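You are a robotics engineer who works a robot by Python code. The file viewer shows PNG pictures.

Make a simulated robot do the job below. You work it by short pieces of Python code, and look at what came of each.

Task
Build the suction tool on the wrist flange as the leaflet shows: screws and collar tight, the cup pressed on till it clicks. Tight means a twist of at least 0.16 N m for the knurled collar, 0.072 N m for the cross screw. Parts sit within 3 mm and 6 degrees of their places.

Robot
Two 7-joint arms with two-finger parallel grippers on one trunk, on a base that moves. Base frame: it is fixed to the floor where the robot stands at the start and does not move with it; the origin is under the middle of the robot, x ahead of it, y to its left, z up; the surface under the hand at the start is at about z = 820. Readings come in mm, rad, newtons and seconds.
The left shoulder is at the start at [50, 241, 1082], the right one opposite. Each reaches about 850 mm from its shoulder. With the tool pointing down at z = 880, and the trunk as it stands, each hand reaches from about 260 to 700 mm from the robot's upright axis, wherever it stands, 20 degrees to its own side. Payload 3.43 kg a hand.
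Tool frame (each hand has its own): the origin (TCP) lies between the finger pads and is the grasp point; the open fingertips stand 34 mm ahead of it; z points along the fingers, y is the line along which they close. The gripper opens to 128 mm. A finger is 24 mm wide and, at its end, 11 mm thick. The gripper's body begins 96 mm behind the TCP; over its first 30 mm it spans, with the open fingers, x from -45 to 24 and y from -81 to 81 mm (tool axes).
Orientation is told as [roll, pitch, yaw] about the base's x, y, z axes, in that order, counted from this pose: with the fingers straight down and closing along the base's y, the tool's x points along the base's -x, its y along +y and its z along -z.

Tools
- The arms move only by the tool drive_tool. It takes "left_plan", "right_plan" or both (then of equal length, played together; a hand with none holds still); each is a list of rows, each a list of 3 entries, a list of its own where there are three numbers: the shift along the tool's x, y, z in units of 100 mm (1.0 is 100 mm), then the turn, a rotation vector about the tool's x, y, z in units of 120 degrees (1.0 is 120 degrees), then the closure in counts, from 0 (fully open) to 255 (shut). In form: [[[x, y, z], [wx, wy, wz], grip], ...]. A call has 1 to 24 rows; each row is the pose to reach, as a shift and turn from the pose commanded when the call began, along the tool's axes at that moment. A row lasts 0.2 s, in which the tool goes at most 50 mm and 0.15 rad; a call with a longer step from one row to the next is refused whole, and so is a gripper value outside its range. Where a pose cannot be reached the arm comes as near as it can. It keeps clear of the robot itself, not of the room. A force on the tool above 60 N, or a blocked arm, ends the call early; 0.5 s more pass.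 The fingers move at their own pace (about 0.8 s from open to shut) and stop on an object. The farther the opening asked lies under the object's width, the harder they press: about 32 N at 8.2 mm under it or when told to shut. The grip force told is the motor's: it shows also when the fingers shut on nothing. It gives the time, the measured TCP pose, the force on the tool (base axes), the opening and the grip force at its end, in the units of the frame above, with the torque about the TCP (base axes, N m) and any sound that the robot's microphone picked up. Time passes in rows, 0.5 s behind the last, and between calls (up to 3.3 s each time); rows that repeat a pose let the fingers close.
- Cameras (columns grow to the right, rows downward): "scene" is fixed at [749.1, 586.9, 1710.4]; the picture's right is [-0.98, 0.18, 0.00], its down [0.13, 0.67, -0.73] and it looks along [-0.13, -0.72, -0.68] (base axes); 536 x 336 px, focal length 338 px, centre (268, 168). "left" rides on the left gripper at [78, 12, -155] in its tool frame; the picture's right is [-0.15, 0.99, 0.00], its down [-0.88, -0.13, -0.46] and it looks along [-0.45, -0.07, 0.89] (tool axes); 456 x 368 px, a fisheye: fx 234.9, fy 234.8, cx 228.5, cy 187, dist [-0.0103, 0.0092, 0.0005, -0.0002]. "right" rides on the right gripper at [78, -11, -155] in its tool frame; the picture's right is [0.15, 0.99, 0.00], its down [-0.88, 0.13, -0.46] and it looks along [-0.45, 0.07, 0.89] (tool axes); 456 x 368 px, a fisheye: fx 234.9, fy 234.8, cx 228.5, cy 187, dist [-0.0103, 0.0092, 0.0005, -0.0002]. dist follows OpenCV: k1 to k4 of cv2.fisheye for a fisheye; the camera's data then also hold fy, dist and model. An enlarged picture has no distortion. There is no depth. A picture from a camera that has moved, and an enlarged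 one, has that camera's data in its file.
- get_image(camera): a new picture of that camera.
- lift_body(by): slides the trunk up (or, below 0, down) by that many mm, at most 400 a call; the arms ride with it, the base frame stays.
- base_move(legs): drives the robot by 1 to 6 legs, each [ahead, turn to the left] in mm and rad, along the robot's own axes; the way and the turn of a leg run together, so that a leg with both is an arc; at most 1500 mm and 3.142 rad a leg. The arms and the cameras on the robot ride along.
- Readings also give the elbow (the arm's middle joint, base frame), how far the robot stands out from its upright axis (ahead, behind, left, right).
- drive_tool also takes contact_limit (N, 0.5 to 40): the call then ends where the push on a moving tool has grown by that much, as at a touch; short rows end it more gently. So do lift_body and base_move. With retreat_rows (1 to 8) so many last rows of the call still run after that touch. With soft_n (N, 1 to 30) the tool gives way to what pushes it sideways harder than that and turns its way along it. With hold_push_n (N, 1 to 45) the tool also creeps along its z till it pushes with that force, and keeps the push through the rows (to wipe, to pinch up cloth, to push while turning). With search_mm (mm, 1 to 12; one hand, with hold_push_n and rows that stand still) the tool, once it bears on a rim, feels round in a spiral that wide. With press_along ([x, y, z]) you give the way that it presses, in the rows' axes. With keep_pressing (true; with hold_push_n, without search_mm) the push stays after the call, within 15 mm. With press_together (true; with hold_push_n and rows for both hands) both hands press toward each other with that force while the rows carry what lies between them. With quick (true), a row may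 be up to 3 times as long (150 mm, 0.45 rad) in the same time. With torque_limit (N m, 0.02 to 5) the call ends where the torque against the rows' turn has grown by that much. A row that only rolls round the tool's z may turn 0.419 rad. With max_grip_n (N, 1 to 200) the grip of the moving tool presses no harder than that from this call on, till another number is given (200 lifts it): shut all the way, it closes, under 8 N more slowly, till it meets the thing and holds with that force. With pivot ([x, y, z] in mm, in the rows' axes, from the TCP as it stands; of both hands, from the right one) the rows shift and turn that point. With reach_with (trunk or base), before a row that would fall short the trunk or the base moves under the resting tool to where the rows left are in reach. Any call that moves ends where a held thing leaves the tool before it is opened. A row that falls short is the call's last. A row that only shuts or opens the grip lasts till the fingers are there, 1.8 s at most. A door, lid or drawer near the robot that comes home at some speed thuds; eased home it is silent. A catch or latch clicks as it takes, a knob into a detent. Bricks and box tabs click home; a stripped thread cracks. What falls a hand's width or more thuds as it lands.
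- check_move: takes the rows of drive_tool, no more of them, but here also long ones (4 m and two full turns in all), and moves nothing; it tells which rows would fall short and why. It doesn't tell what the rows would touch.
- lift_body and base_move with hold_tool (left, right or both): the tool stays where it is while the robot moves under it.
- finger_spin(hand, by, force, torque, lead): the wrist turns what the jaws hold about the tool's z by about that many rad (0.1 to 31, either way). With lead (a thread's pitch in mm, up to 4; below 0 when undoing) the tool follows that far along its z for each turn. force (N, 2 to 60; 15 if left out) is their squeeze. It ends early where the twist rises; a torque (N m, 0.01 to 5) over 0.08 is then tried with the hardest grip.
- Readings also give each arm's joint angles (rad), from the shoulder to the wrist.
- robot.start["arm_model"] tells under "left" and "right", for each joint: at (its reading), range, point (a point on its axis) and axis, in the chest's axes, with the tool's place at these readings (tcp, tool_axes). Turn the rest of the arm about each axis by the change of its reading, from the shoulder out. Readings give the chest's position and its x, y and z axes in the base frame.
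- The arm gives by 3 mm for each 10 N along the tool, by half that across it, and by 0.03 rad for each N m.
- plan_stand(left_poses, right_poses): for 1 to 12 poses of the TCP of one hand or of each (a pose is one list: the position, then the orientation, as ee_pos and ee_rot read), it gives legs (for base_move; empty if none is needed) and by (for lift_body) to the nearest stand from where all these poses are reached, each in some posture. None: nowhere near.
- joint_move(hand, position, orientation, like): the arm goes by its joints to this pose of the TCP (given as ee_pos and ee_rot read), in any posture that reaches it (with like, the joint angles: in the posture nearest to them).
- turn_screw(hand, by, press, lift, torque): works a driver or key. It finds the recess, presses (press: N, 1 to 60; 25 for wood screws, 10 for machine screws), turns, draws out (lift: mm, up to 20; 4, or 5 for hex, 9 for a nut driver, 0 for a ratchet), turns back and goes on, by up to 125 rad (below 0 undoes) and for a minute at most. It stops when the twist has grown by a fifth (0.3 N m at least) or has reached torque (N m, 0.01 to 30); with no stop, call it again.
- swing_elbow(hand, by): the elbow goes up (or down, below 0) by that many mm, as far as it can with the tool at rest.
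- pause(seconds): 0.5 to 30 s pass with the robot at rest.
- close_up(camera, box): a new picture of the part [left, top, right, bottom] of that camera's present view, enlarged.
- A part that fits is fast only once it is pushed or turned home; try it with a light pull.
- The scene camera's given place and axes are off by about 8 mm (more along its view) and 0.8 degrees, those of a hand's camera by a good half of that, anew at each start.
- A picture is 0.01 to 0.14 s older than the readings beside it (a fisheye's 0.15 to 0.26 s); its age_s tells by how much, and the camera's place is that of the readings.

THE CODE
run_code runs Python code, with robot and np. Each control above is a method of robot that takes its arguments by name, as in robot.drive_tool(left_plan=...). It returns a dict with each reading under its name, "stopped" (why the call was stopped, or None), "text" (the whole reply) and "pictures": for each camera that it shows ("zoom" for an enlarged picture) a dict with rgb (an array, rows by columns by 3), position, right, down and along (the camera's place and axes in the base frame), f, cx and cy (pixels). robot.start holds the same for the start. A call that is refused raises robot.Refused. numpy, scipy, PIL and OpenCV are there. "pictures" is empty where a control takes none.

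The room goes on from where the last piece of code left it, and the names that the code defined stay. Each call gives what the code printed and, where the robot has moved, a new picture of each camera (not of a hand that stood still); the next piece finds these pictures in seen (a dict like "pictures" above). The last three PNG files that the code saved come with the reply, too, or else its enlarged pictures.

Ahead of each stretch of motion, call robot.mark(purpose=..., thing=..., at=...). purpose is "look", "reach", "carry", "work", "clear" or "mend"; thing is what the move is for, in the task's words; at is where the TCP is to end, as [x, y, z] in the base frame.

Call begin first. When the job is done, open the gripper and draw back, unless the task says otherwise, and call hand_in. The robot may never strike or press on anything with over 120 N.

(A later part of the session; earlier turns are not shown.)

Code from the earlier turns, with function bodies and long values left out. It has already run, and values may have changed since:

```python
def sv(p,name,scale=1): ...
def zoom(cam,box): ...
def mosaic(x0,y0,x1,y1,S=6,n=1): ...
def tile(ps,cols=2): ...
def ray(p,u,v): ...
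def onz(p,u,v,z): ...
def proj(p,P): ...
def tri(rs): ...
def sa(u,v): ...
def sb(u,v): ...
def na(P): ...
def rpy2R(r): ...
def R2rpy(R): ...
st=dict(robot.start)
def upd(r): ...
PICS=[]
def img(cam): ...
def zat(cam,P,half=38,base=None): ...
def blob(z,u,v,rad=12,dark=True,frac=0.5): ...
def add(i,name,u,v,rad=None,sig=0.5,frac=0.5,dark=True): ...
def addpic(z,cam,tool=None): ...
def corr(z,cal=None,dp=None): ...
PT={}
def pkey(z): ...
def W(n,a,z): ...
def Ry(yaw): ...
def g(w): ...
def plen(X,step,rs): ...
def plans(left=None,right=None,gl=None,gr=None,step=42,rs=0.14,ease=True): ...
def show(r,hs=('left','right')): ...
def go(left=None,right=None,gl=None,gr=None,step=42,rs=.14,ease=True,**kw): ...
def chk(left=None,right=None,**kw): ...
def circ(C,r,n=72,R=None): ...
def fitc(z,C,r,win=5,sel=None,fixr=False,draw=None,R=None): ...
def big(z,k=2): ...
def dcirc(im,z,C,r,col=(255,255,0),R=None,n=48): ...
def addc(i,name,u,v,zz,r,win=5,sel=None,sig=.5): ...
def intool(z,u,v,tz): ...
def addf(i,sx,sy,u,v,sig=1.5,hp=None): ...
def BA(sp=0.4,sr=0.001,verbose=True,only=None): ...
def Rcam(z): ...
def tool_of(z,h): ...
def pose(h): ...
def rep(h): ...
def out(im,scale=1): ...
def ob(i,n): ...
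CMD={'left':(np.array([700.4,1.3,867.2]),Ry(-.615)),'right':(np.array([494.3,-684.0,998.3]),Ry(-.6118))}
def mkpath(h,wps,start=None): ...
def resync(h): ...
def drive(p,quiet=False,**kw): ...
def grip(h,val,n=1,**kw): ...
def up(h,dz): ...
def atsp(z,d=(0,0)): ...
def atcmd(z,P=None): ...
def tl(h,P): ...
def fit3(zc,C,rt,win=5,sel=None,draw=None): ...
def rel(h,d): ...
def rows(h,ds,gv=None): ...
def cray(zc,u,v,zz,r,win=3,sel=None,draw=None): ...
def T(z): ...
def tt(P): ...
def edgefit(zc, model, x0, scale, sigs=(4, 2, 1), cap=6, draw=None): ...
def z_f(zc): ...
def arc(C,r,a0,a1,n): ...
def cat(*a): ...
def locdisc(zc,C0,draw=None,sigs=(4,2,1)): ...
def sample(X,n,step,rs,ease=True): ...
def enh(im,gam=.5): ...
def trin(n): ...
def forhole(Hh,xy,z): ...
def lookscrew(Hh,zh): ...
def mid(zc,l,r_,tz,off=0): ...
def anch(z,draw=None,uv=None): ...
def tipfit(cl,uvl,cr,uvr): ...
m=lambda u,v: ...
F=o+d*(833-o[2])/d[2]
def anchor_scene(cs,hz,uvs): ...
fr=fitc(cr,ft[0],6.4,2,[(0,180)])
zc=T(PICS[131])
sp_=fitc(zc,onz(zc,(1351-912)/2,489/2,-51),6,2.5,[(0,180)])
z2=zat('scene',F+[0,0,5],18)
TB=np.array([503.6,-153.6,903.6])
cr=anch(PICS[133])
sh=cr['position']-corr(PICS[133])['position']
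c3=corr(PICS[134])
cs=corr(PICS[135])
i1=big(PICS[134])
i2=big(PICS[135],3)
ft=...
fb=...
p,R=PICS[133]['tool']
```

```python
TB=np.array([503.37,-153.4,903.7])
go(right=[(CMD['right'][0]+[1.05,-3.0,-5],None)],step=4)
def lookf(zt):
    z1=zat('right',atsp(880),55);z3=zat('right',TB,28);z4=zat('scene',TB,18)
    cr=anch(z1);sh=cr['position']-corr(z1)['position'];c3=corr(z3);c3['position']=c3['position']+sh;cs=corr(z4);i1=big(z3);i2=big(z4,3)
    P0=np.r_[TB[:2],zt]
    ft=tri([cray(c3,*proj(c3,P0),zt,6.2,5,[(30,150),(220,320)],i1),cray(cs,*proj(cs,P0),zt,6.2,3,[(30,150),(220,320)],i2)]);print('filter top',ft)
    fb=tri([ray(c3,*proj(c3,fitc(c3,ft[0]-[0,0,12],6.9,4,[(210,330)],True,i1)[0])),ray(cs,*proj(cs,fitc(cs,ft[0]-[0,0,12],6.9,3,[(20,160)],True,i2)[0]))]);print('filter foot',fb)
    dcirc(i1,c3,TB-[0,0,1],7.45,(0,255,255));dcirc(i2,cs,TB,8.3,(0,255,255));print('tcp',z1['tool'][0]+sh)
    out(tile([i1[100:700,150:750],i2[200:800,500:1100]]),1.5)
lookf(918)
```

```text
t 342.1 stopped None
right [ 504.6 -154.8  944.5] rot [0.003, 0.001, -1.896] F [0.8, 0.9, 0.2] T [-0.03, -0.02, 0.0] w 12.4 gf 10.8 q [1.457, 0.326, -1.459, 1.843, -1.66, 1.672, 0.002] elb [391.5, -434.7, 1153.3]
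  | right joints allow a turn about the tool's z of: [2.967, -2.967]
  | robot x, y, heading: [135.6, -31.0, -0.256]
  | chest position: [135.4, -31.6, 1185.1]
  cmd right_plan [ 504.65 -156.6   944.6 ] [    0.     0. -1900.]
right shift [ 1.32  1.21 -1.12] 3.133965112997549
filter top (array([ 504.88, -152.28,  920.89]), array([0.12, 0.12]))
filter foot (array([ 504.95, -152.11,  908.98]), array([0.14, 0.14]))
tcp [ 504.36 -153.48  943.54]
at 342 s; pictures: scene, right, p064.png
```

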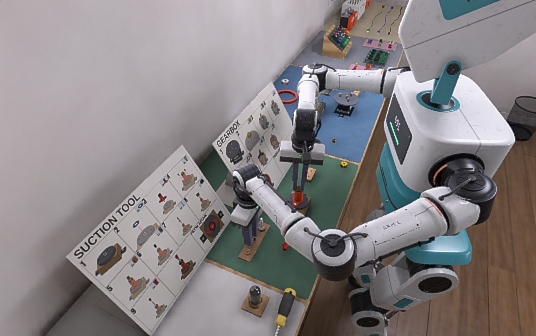

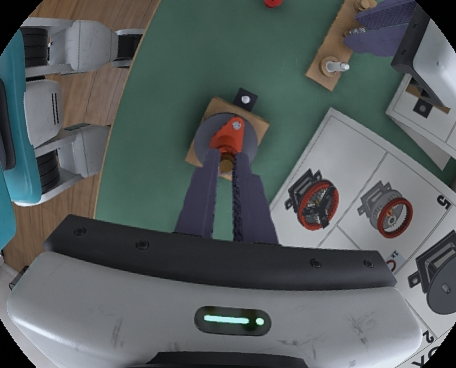

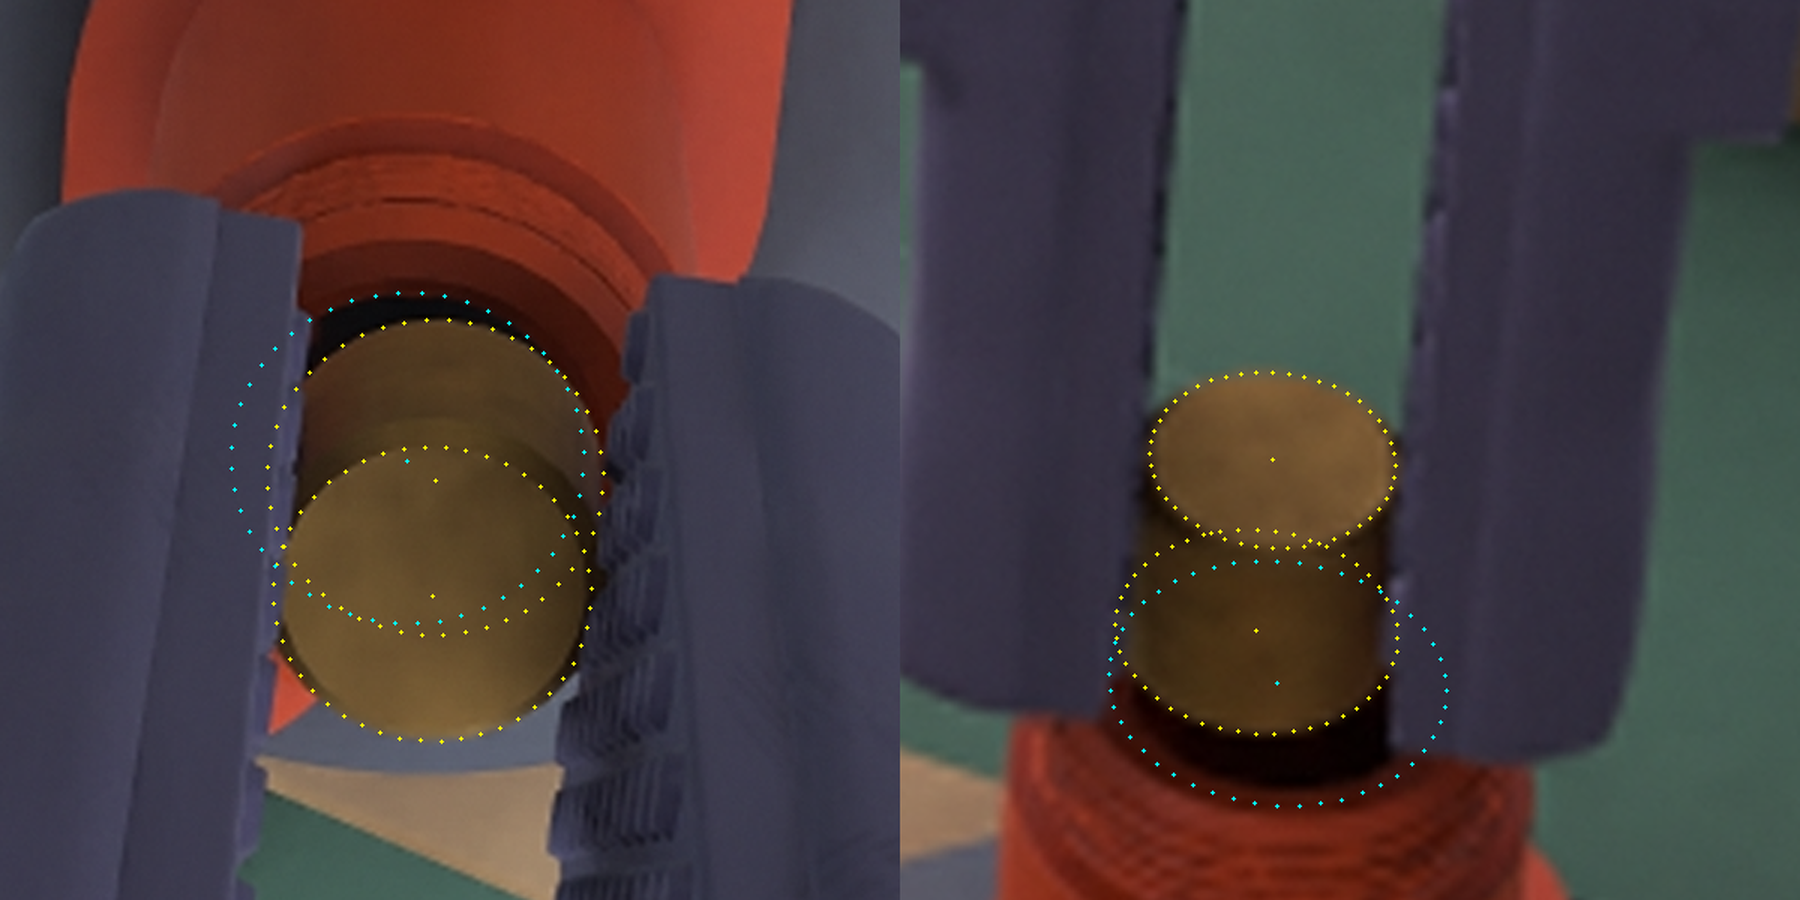

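```python
r=upd(robot.pause(seconds=1.0));show(r,['right'])
lookf(918)
z1,z3,z4=PICS[-3:];out(z4,3)
```

```text
t 343.1 stopped None
right [ 504.3 -154.2  943.5] rot [0.003, -0.001, -1.896] F [-0.4, -0.2, 0.7] T [0.02, -0.01, -0.03] w 12.4 gf 11.1 q [1.456, 0.325, -1.459, 1.843, -1.66, 1.67, 0.002] elb [385.0, -432.6, 1151.3]
  | robot x, y, heading: [135.6, -31.0, -0.256]
  | chest position: [135.4, -31.5, 1185.1]
right shift [ 2.52 -0.06 -1.97] 3.1837570225398184
filter top (array([ 504.52, -153.12,  918.94]), array([0.15, 0.15]))
filter foot (array([ 504.62, -152.97,  907.02]), array([0.09, 0.09]))
tcp [ 504.3  -154.32  941.85]
at 343 s; pictures: scene, p065.png, p066.png
```

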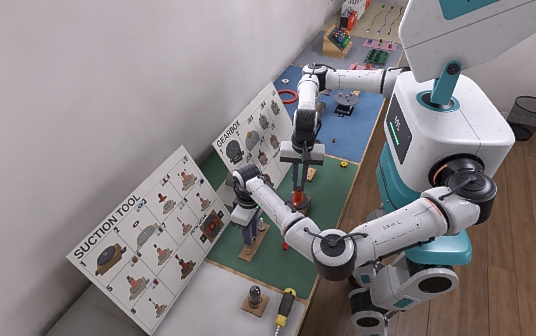

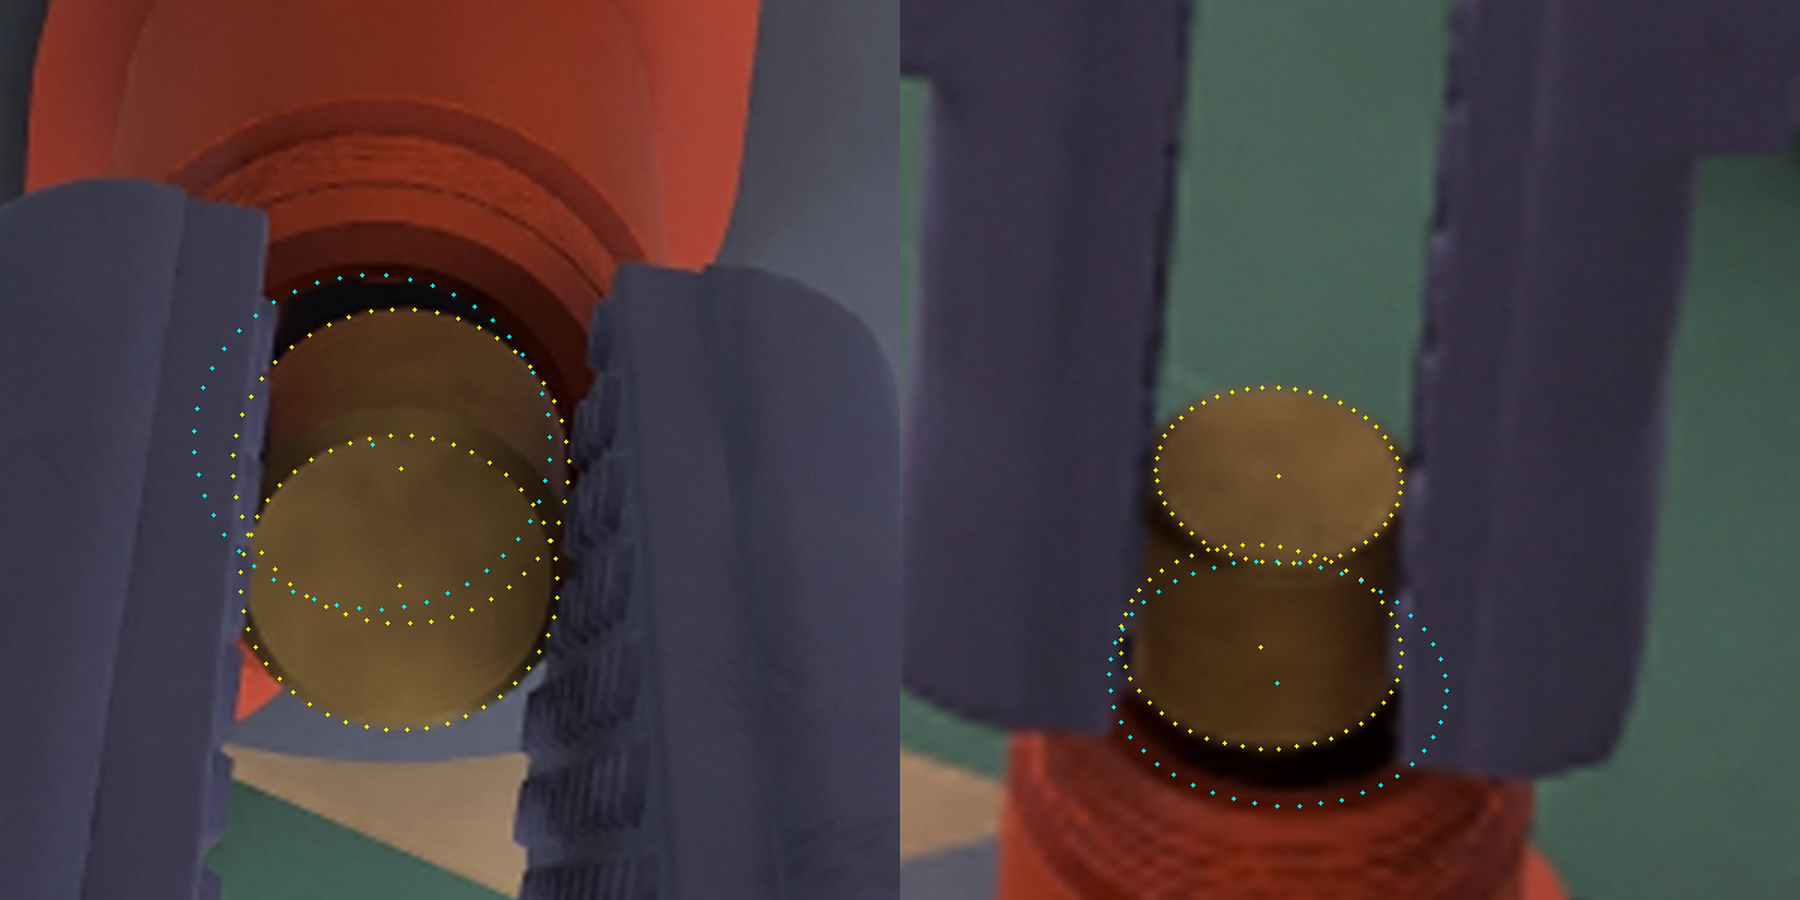

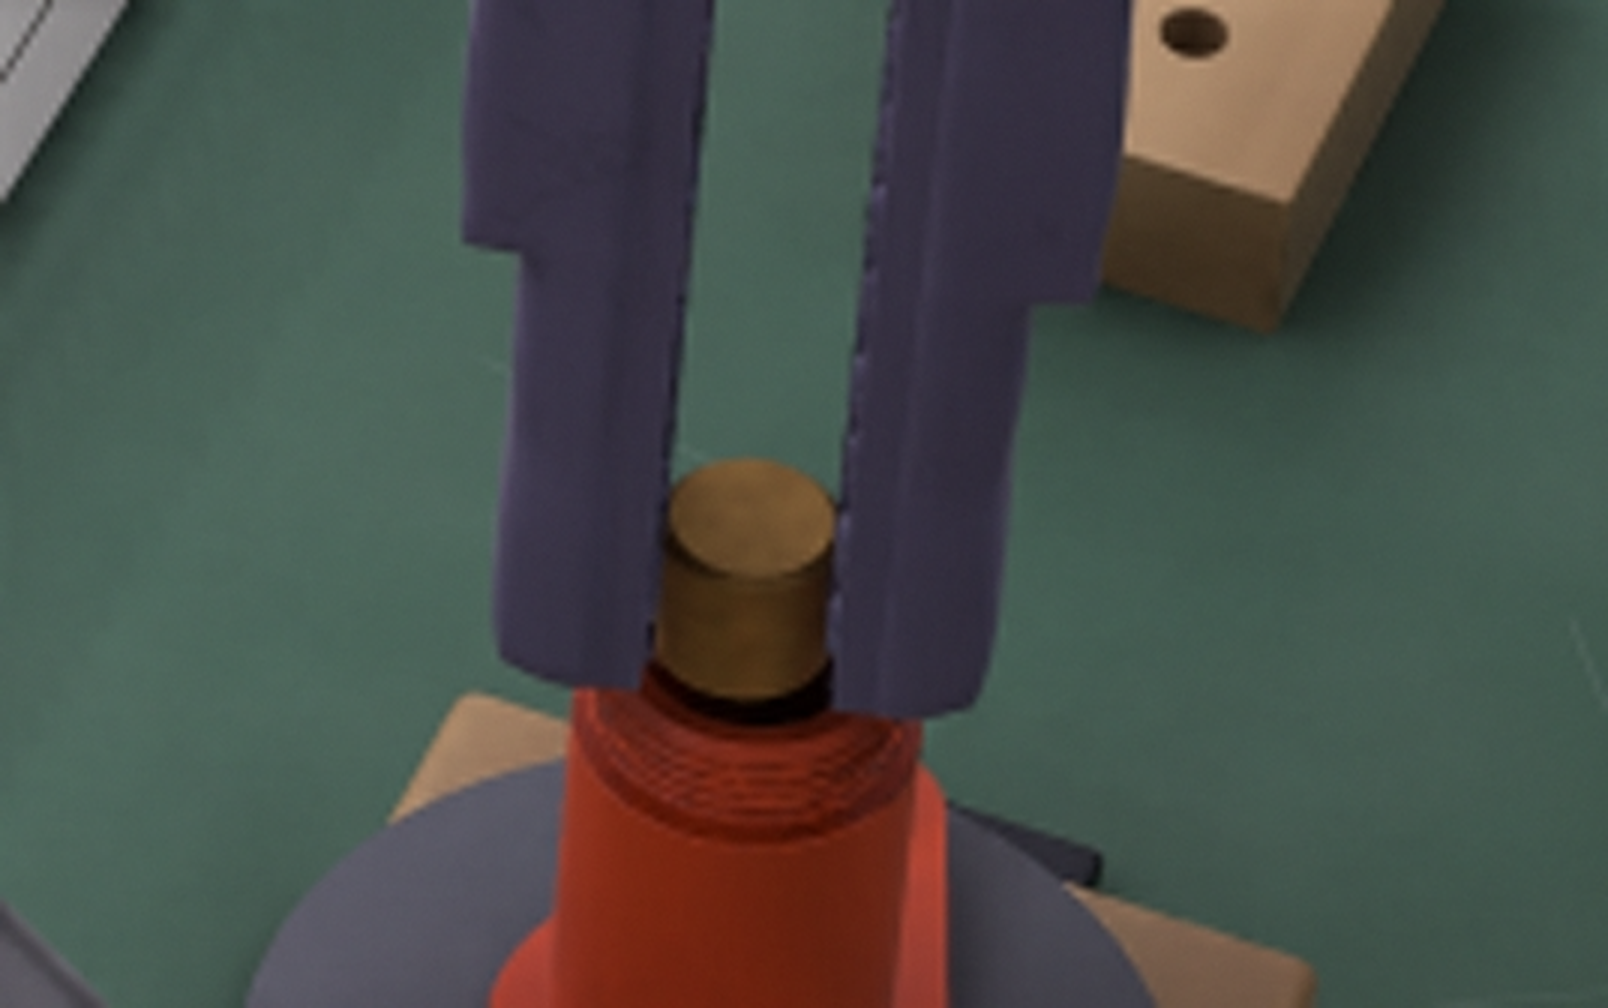

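```python
cr=anch(z1);sh=cr['position']-corr(z1)['position'];c3=corr(z3);c3['position']=c3['position']+sh;cs=corr(z4);p,R=z1['tool'];p=p+sh
for sy,uv in((1,(638/3,689/3)),(-1,(833/3,707/3))):
    Q=p+R@[11.76,sy*(6.2+1.18),34.14];print(Q,tri([ray(c3,*proj(c3,Q)),ray(cs,*uv)]),proj(cs,Q)*3)
i2=big(z4,3);print(fitc(cs,TB-[0,0,9.3],12.5,4,[(30,150)],True,i2));dcirc(i2,cs,TB,8.4,(0,255,255))
c0=corr(PICS[127]);i0=big(PICS[127],4);print(fitc(c0,TB-[0,0,9.3],12.5,4,[(30,150)],True,i0));dcirc(i0,c0,TB,8.4,(0,255,255))
out(tile([enh(i2[400:1000,450:1050],.6),enh(i0[350:950,750:1350],.6)]),1.5)
```

```text
right shift [ 2.52 -0.06 -1.97] 3.1837570225398184
[ 515.16 -145.63  907.72] (array([ 515.14, -143.95,  912.35]), array([0.14, 0.14])) [626.51 715.71]
[ 501.19 -140.88  907.67] (array([ 501.6 , -139.33,  912.43]), array([0.04, 0.04])) [828.08 735.71]
(array([ 502.58, -155.39,  894.4 ]), 12.5, np.float64(0.21931774898219503))
(array([ 502.65, -155.25,  894.4 ]), 12.5, np.float64(0.12435673370947947))
at 343 s; pictures: p067.png
```

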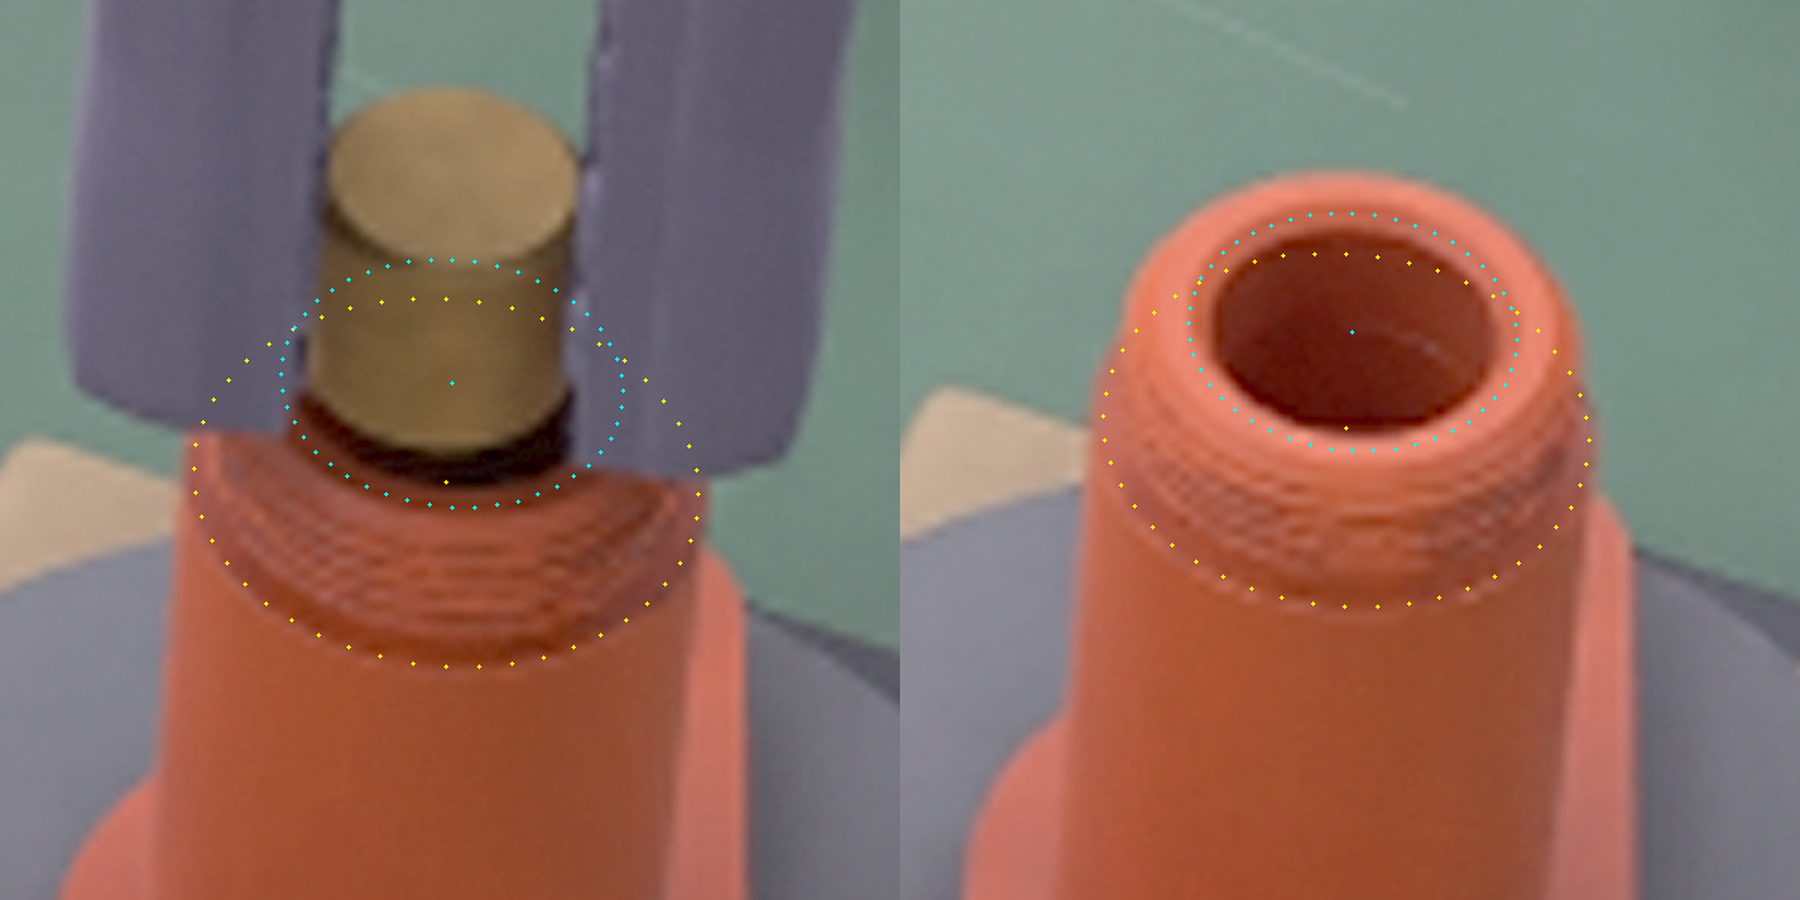

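```python
TB=np.array([503.37,-153.4,904.6])
d=CMD['right'][1].T@np.array([-1.1,0,0])
drive(rows('right',[[d[0],d[1],z_] for z_ in(0,.8,1.8,2.8,3.8,4.8,5.6,6.4,7.1,7.7)]),contact_limit=2)
z3=zat('right',TB,28);z4=zat('scene',TB,18);out(tile([z3,z4]),1.9)
```

```text
t 345.6 stopped stopped in row 10 (right hand): the force on the tool changed by as much as was asked; the commanded pose now lies on the row's line, as far along as the tool got
right [ 503.9 -154.8  937.4] rot [0.003, -0.001, -1.896] F [0.3, -0.5, 0.4] T [0.01, -0.02, 0.0] w 12.4 gf 10.9 q [1.447, 0.328, -1.468, 1.847, -1.672, 1.662, 0.002] elb [386.9, -433.0, 1149.5]
  | right joints allow a turn about the tool's z of: [2.967, -2.967]
  | robot x, y, heading: [135.6, -31.0, -0.256]
  | chest position: [135.4, -31.5, 1185.1]
  | stopped in row 10 (right hand): the force on the tool changed by as much as was asked; the commanded pose now lies on the row's line, as far along as the tool got
  cmd right_plan [ 502.9  -155.29  937.59] [    3.71    -1.65 -1899.82]
at 346 s; pictures: scene, right, p068.png
```

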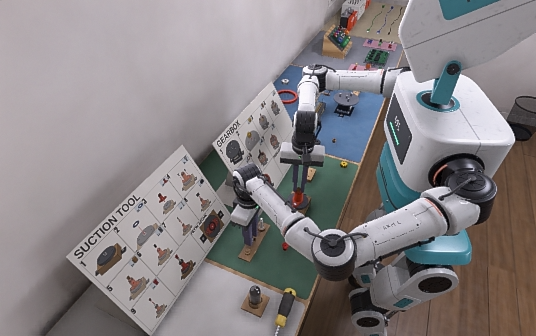

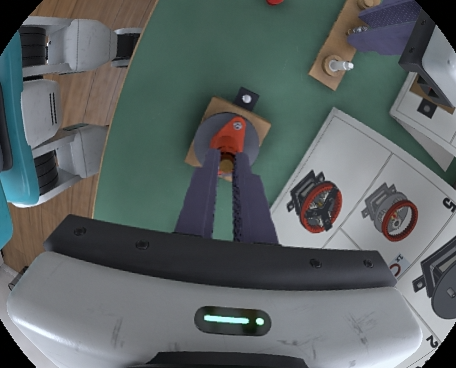

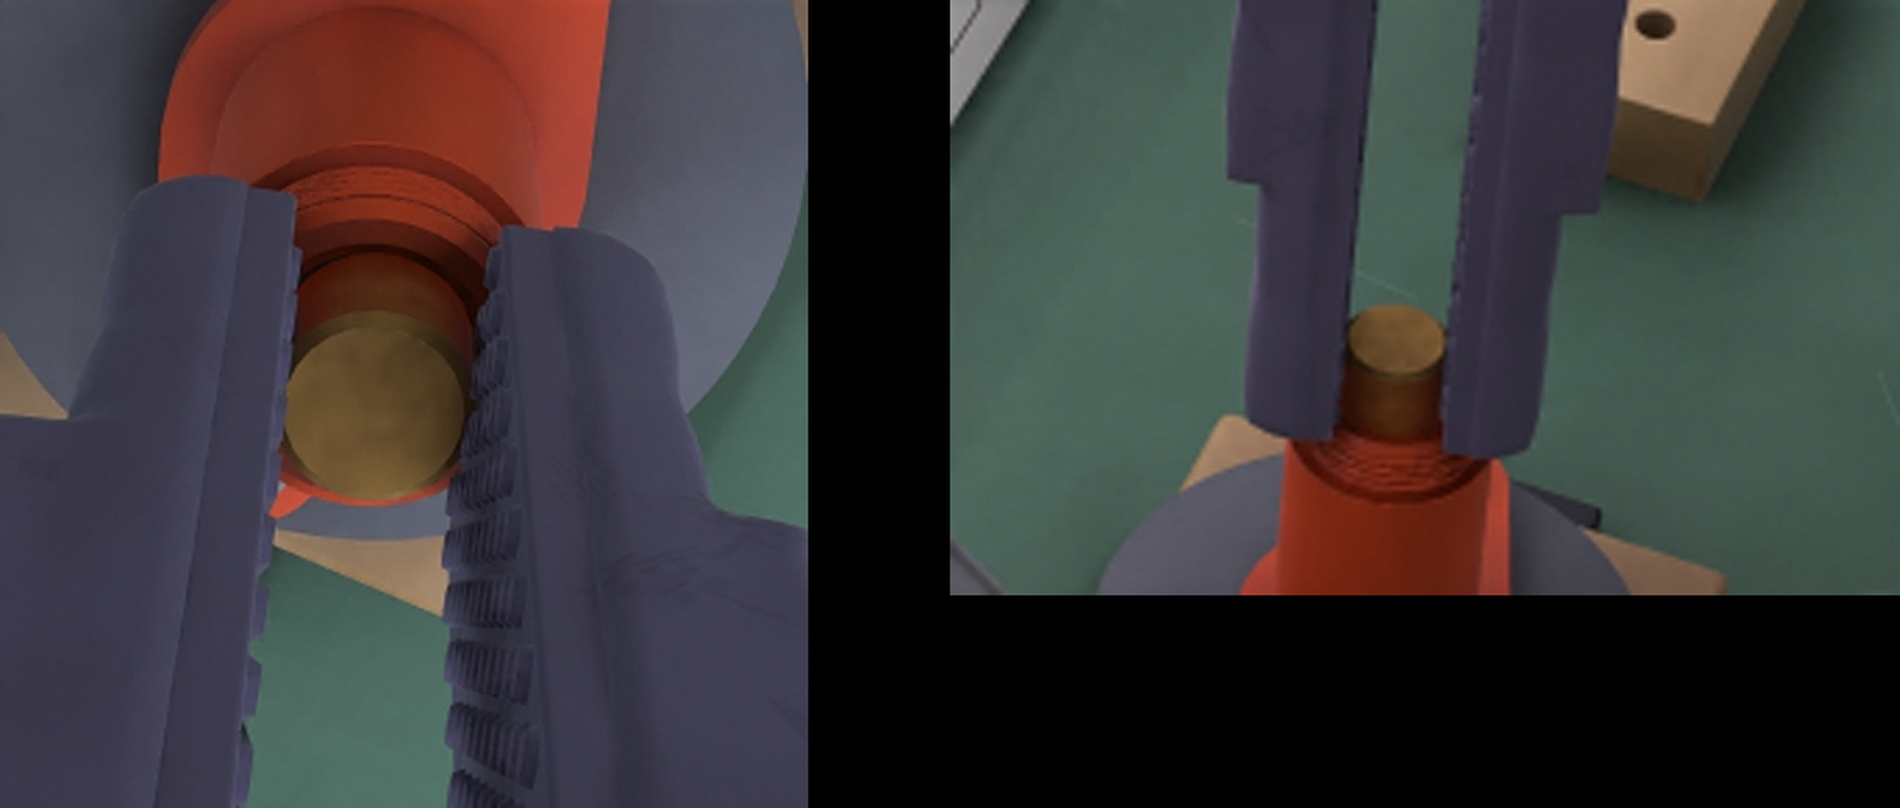

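```python
robot.mark(purpose='clear',thing='filter',at=rel('right',[-80,10,-22]).tolist())
grip('right',g(22))
go(right=[(up('right',15),None),(rel('right',[-79,9,-22]),None)],step=30,gr=g(50))
z3=zat('right',TB,22);z4=zat('scene',TB,18);z5=zat('left',PT['spr'],35);print(z3['id'],z5['id']);out(tile([enh(z3['rgb'],.6),z5]),2)
```

```text
t 346.2 stopped None
right [ 503.9 -154.8  937.4] rot [0.003, -0.001, -1.896] F [-0.1, 0.8, 0.1] T [-0.01, -0.03, 0.0] w 22.3 gf 0.0 q [1.447, 0.328, -1.468, 1.847, -1.672, 1.662, 0.002] elb [386.9, -433.0, 1149.5]
  | right joints allow a turn about the tool's z of: [2.967, -2.967]
  | robot x, y, heading: [135.6, -31.0, -0.256]
  | chest position: [135.4, -31.5, 1185.1]
  cmd right_plan [ 502.9  -155.29  937.59] [    3.71    -1.65 -1899.82]
t 347.6 stopped None
right [ 484.9 -231.4  959.7] rot [0.003, 0.003, -1.896] F [-1.2, -0.3, -0.3] T [0.03, 0.0, -0.02] w 50.7 gf 0.1 q [1.466, 0.581, -1.412, 1.99, -1.614, 1.695, -0.106] elb [342.4, -493.3, 1153.8]
  | right joints allow a turn about the tool's z of: [3.142, -2.793]
  | robot x, y, heading: [135.6, -31.0, -0.256]
  | chest position: [135.4, -31.6, 1185.1]
  cmd right_plan [ 485.83 -232.9   959.75] [    3.71    -1.65 -1899.82]
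144 146
at 348 s; pictures: scene, right, p069.png
```

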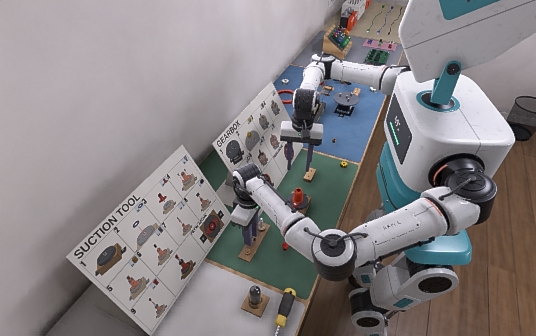

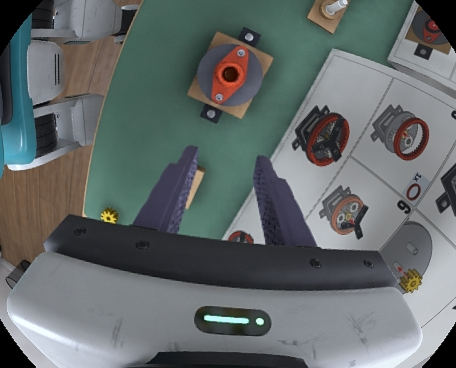

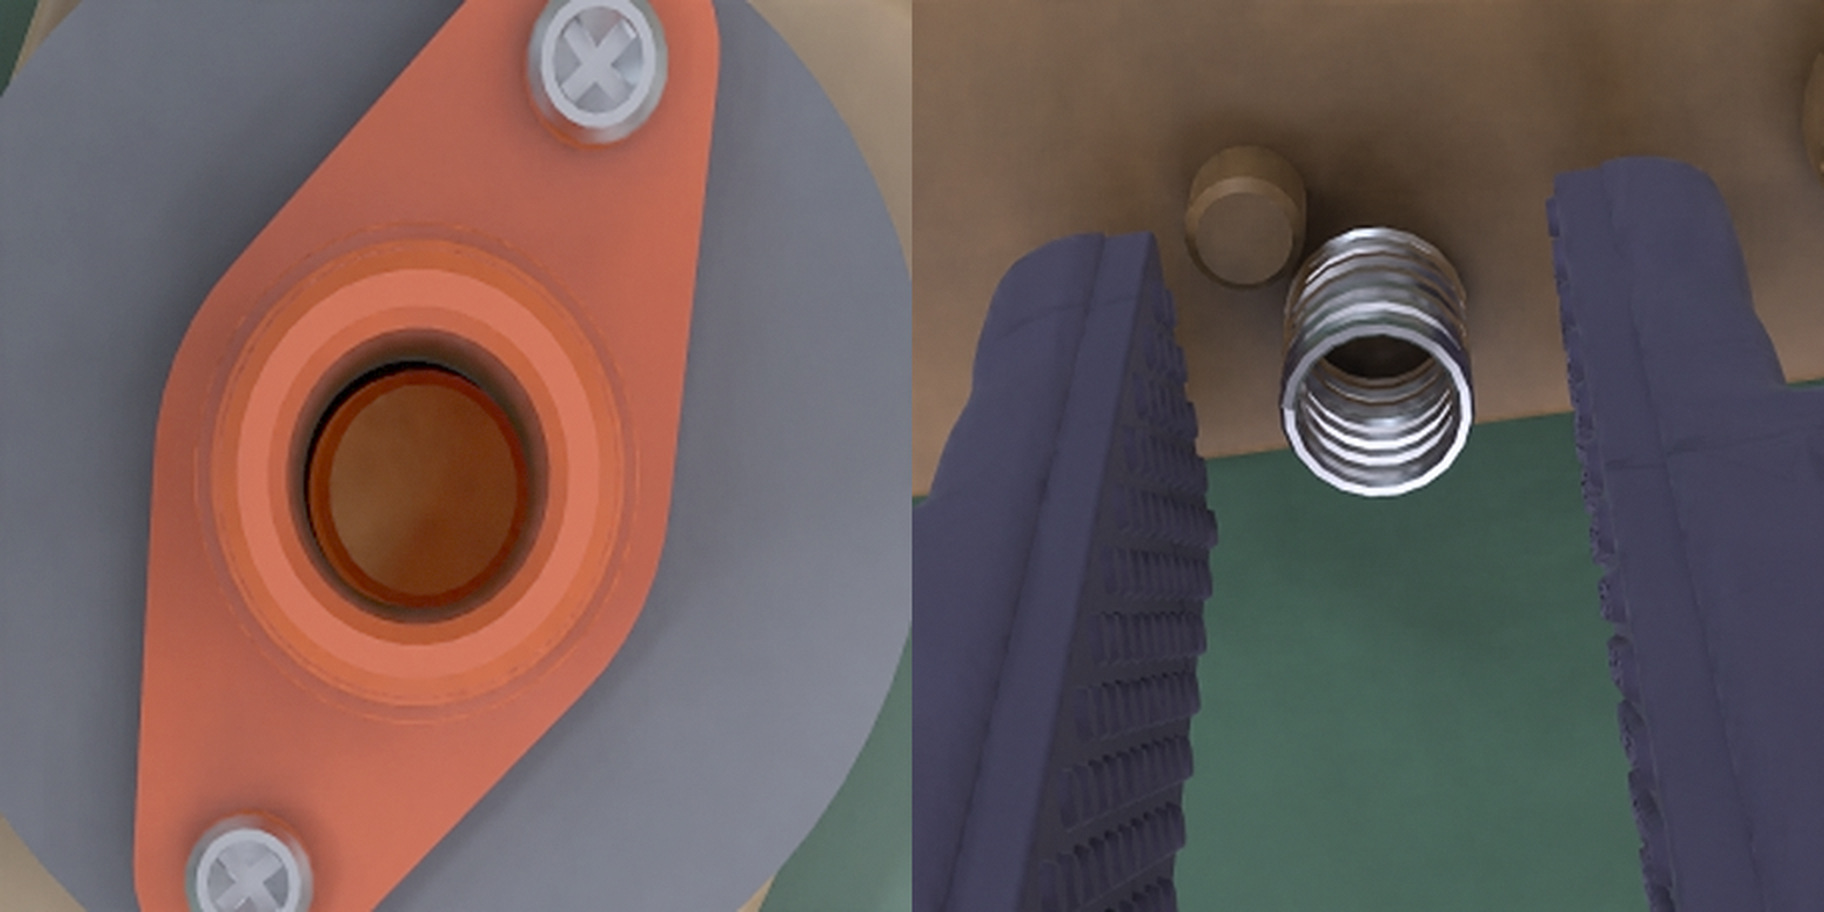

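```python
grip('left',255,max_grip_n=7)
if 9<st['left_gripper_width']<14:
    robot.mark(purpose='carry',thing='spring (left hand); right hand reaches for the knurled collar',at=(TB+[0,0,35]).tolist())
    go(left=[(up('left',25),None),(W(580,355,935),None),(W(540,250,975),None),(TB+[0,0,70],None),(TB+[0,0,51],None)],right=[(W(540,-60,965),Ry(-1.6)),(PT['collar']+[0,0,100],Ry(-1.4)),(PT['collar']+[0,0,52],None)],gr=g(46),step=34)
    upd(robot.pause(seconds=.5))
    z1=zat('left',atsp(880),55);z3=zat('left',TB,28);z4=zat('scene',TB,18);z5=zat('right',PT['collar'],50);z6=zat('scene',PT['collar']+[0,0,5],20);print([z['id'] for z in(z1,z3,z4,z5,z6)])
    out(tile([z3,z5]),2);out(tile([z4,z6]),1.75)
```

```text
t 349.0 stopped None
left [683.6 -39.5 871.7] rot [0.002, 0.0, -0.615] F [-0.1, 0.7, 0.1] T [-0.01, 0.02, 0.0] w 12.8 gf 7.5 q [1.323, 0.443, -1.431, 1.361, 1.344, -1.557, 0.552] elb [546.1, 227.5, 1116.7]
  | left joints allow a turn about the tool's z of: [3.491, -2.443]
  | robot x, y, heading: [135.6, -31.0, -0.256]
  | chest position: [135.4, -31.5, 1185.1]
  cmd left_plan [683.01 -39.54 871.04] [   0.    0. -616.]
t 352.0 stopped None
left [ 502.9 -153.1  955.6] rot [0.002, 0.0, -0.615] F [-0.2, -0.3, -0.9] T [0.0, -0.03, 0.0] w 12.7 gf 8.1 q [1.491, 0.166, -1.454, 1.717, 1.506, -1.686, 1.189] elb [551.2, 140.8, 1157.4]
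right [ 335.3 -478.1  885.4] rot [-0.003, 0.004, -1.402] F [0.6, -0.1, -0.5] T [-0.01, 0.0, -0.02] w 46.4 gf 0.0 q [1.211, 1.578, -1.438, 2.246, -1.707, 1.395, -1.321] elb [56.3, -579.7, 1178.0]
  | left joints allow a turn about the tool's z of: [4.189, -1.745]
  | right joints allow a turn about the tool's z of: [4.189, -1.571]
  | robot x, y, heading: [135.6, -31.0, -0.256]
  | chest position: [136.5, -31.3, 1181.9]
  cmd left_plan [ 503.37 -153.4   955.6 ] [   0.    0. -616.]
  cmd right_plan [ 333.87 -478.29  884.48] [    0.     0. -1400.]
[147, 148, 149, 150, 151]
at 353 s; pictures: scene, right, left, p070.png, p071.png
```

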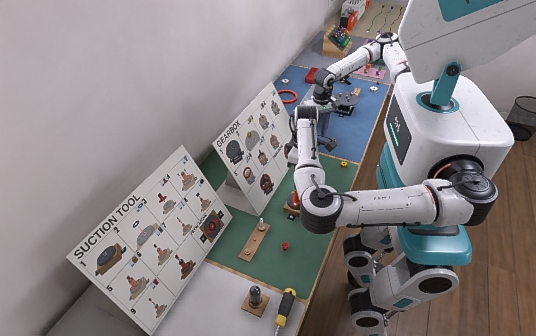

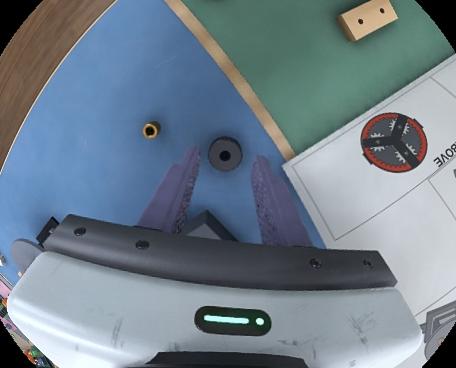

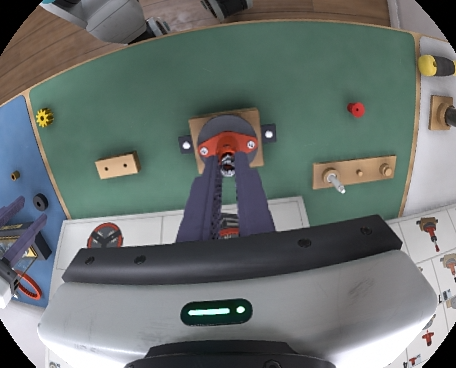

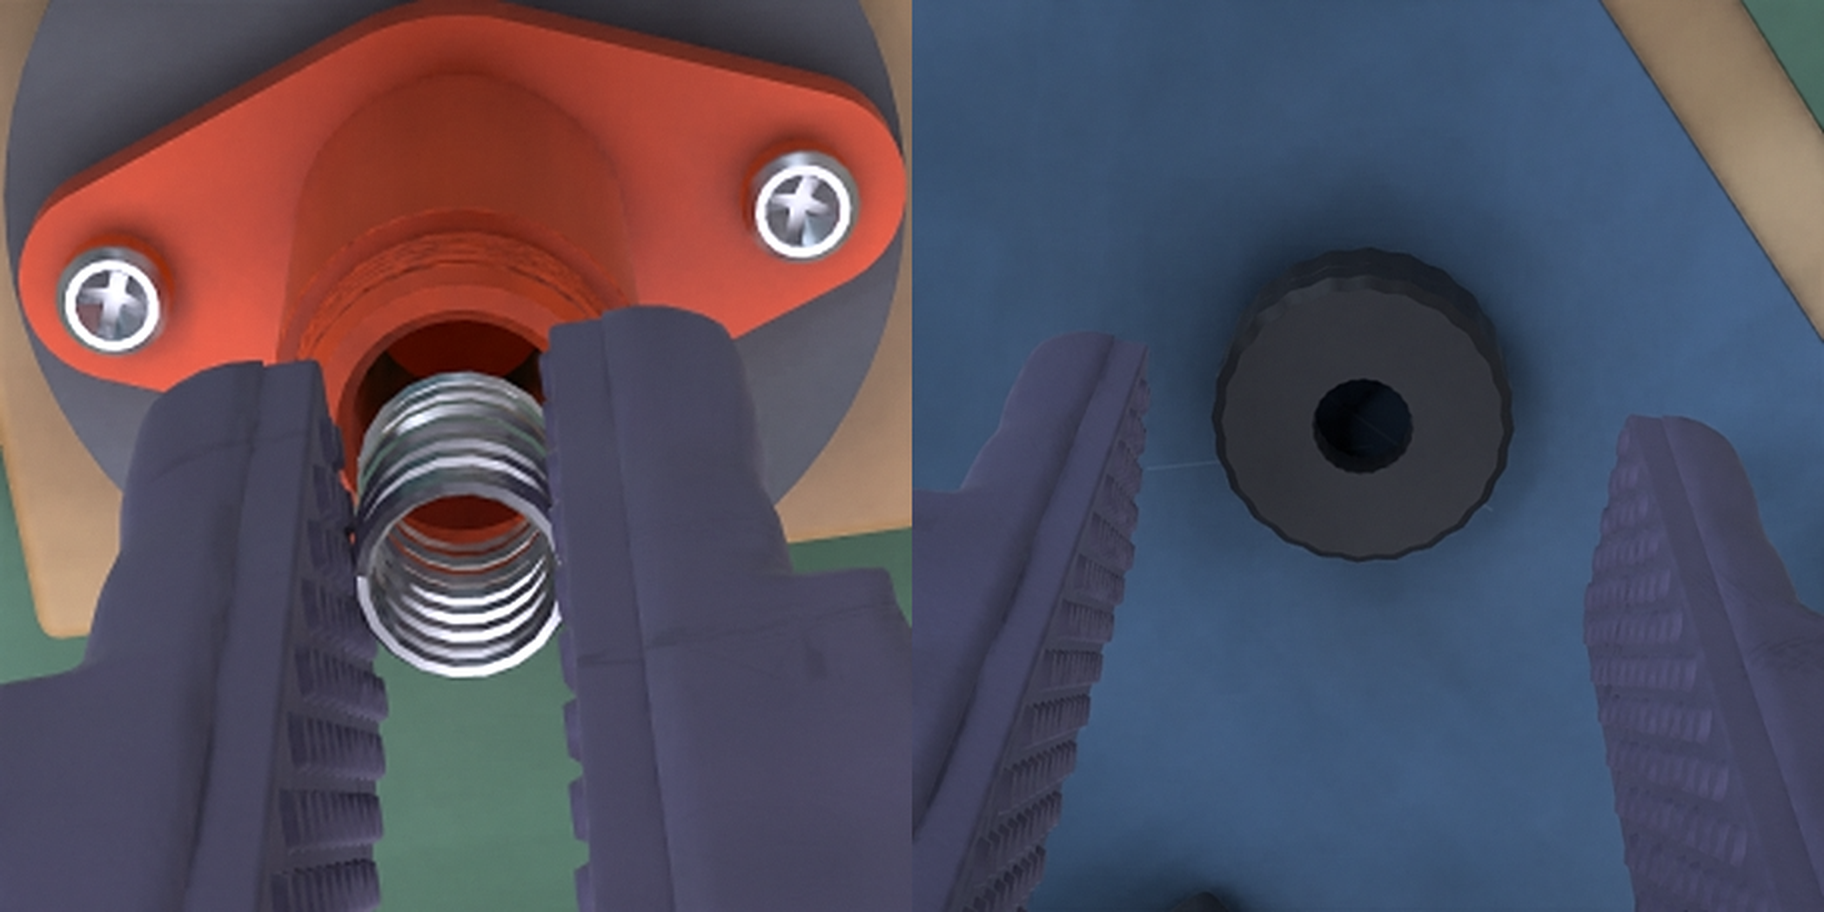

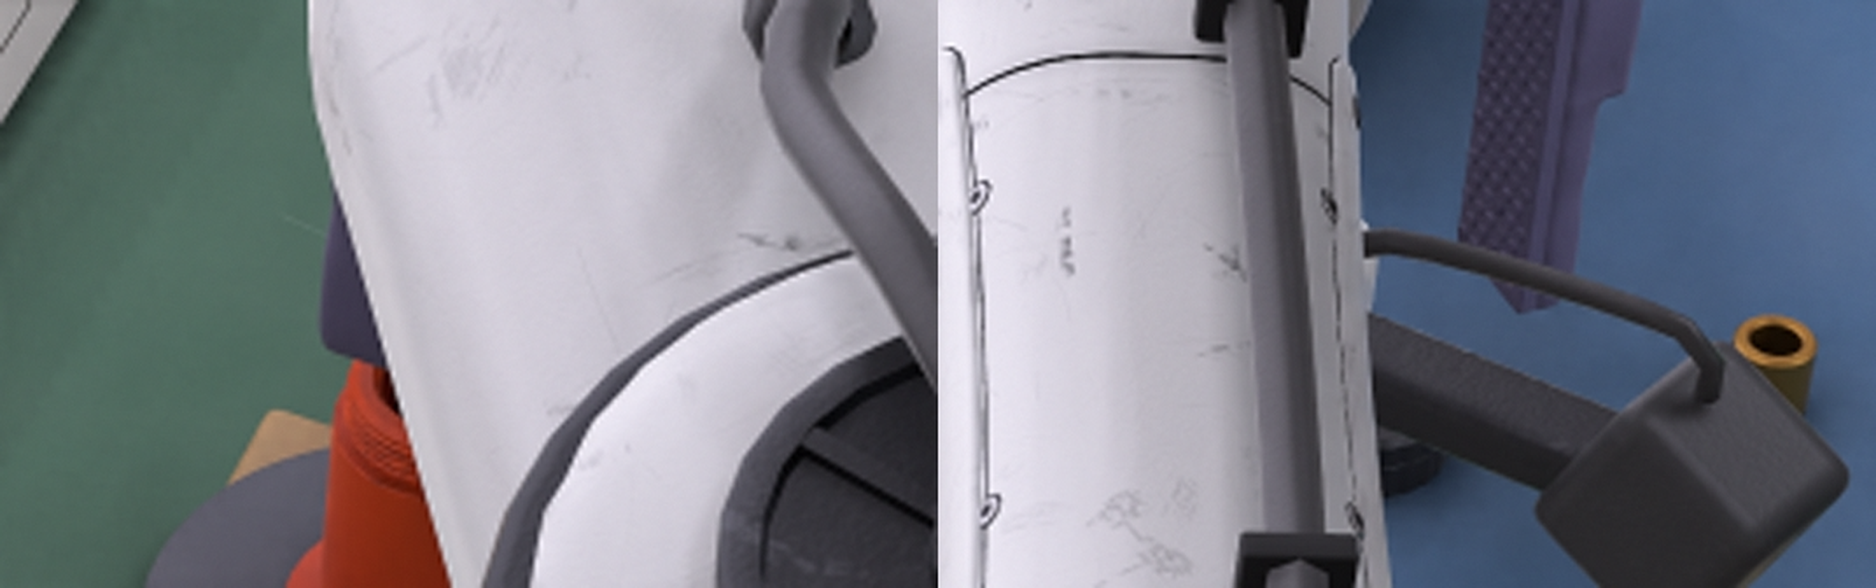

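```python
def loctube(z1,z3,zt,im=None):
    D,s=locdisc(T(z1),tt([0,0,zt+50]));zc=T(z3)
    B=fitc(zc,D+[0,0.3,49],7.48,4,[(215,310)],True,im);print('disc',tt(D),s,'bore',tt(B[0]),B[2]);return tt(D),tt(B[0])
im=big(z3);D,B=loctube(z1,z3,51,im);zc=T(z3)
top=fitc(zc,onz(zc,231,581/2,-24),6.4,3,[(20,160)],True,im);bot=fitc(zc,top[0]-[0,0,21],6.4,4,[(220,320)],True,im);print(tt(top[0]),tt(bot[0]))
a_=fitc(zc,onz(zc,56,153.5,-D[2]+10.4),2.87,1.5)[0];b_=fitc(zc,onz(zc,402,106,-D[2]+10.4),2.87,1.5)[0];print(tt(a_),tt(b_),np.linalg.norm(a_-b_))
out(im)
```

```text
disc [ -1.48  -0.28 100.8 ] 3.042235271128411 bore [-0.56 -1.48 51.8 ] 1.3512303278453504
[ 0.27  0.31 24.  ] [-0.21  0.23 45.  ]
[ -0.1  -27.27  90.4 ] [-0.38 27.   90.4 ] 54.27195296870525
at 353 s; pictures: p072.png
```

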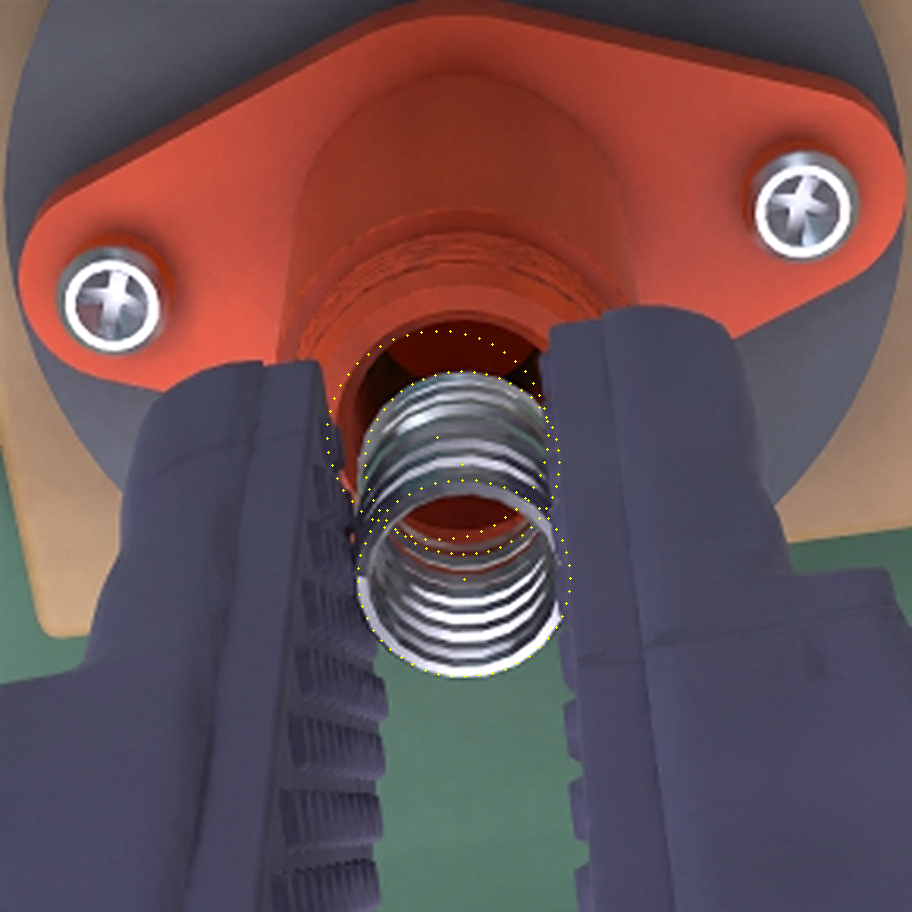

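```python
drive(rows('left',[[-.05,-.35,z_] for z_ in(2.5,5,7,9,11,13,14.5,15.6,16.2)]),contact_limit=2)
z3=zat('left',TB,28);zc=T(z3);im=big(z3);dcirc(im,zc,tt([.27,.31,24]),6.4);out(im)
```

```text
t 354.7 stopped None
left [ 504.6 -153.7  939.4] rot [0.002, 0.0, -0.615] F [0.0, 0.1, -0.3] T [-0.03, -0.02, 0.02] w 12.7 gf 7.7 q [1.463, 0.169, -1.475, 1.716, 1.475, -1.663, 1.183] elb [551.5, 145.3, 1150.2]
  | left joints allow a turn about the tool's z of: [4.189, -1.92]
  | robot x, y, heading: [135.6, -31.0, -0.256]
  | chest position: [136.5, -31.3, 1181.9]
  cmd left_plan [ 503.21 -153.71  939.4 ] [   0.    0. -616.]
at 355 s; pictures: scene, left, p073.png
```

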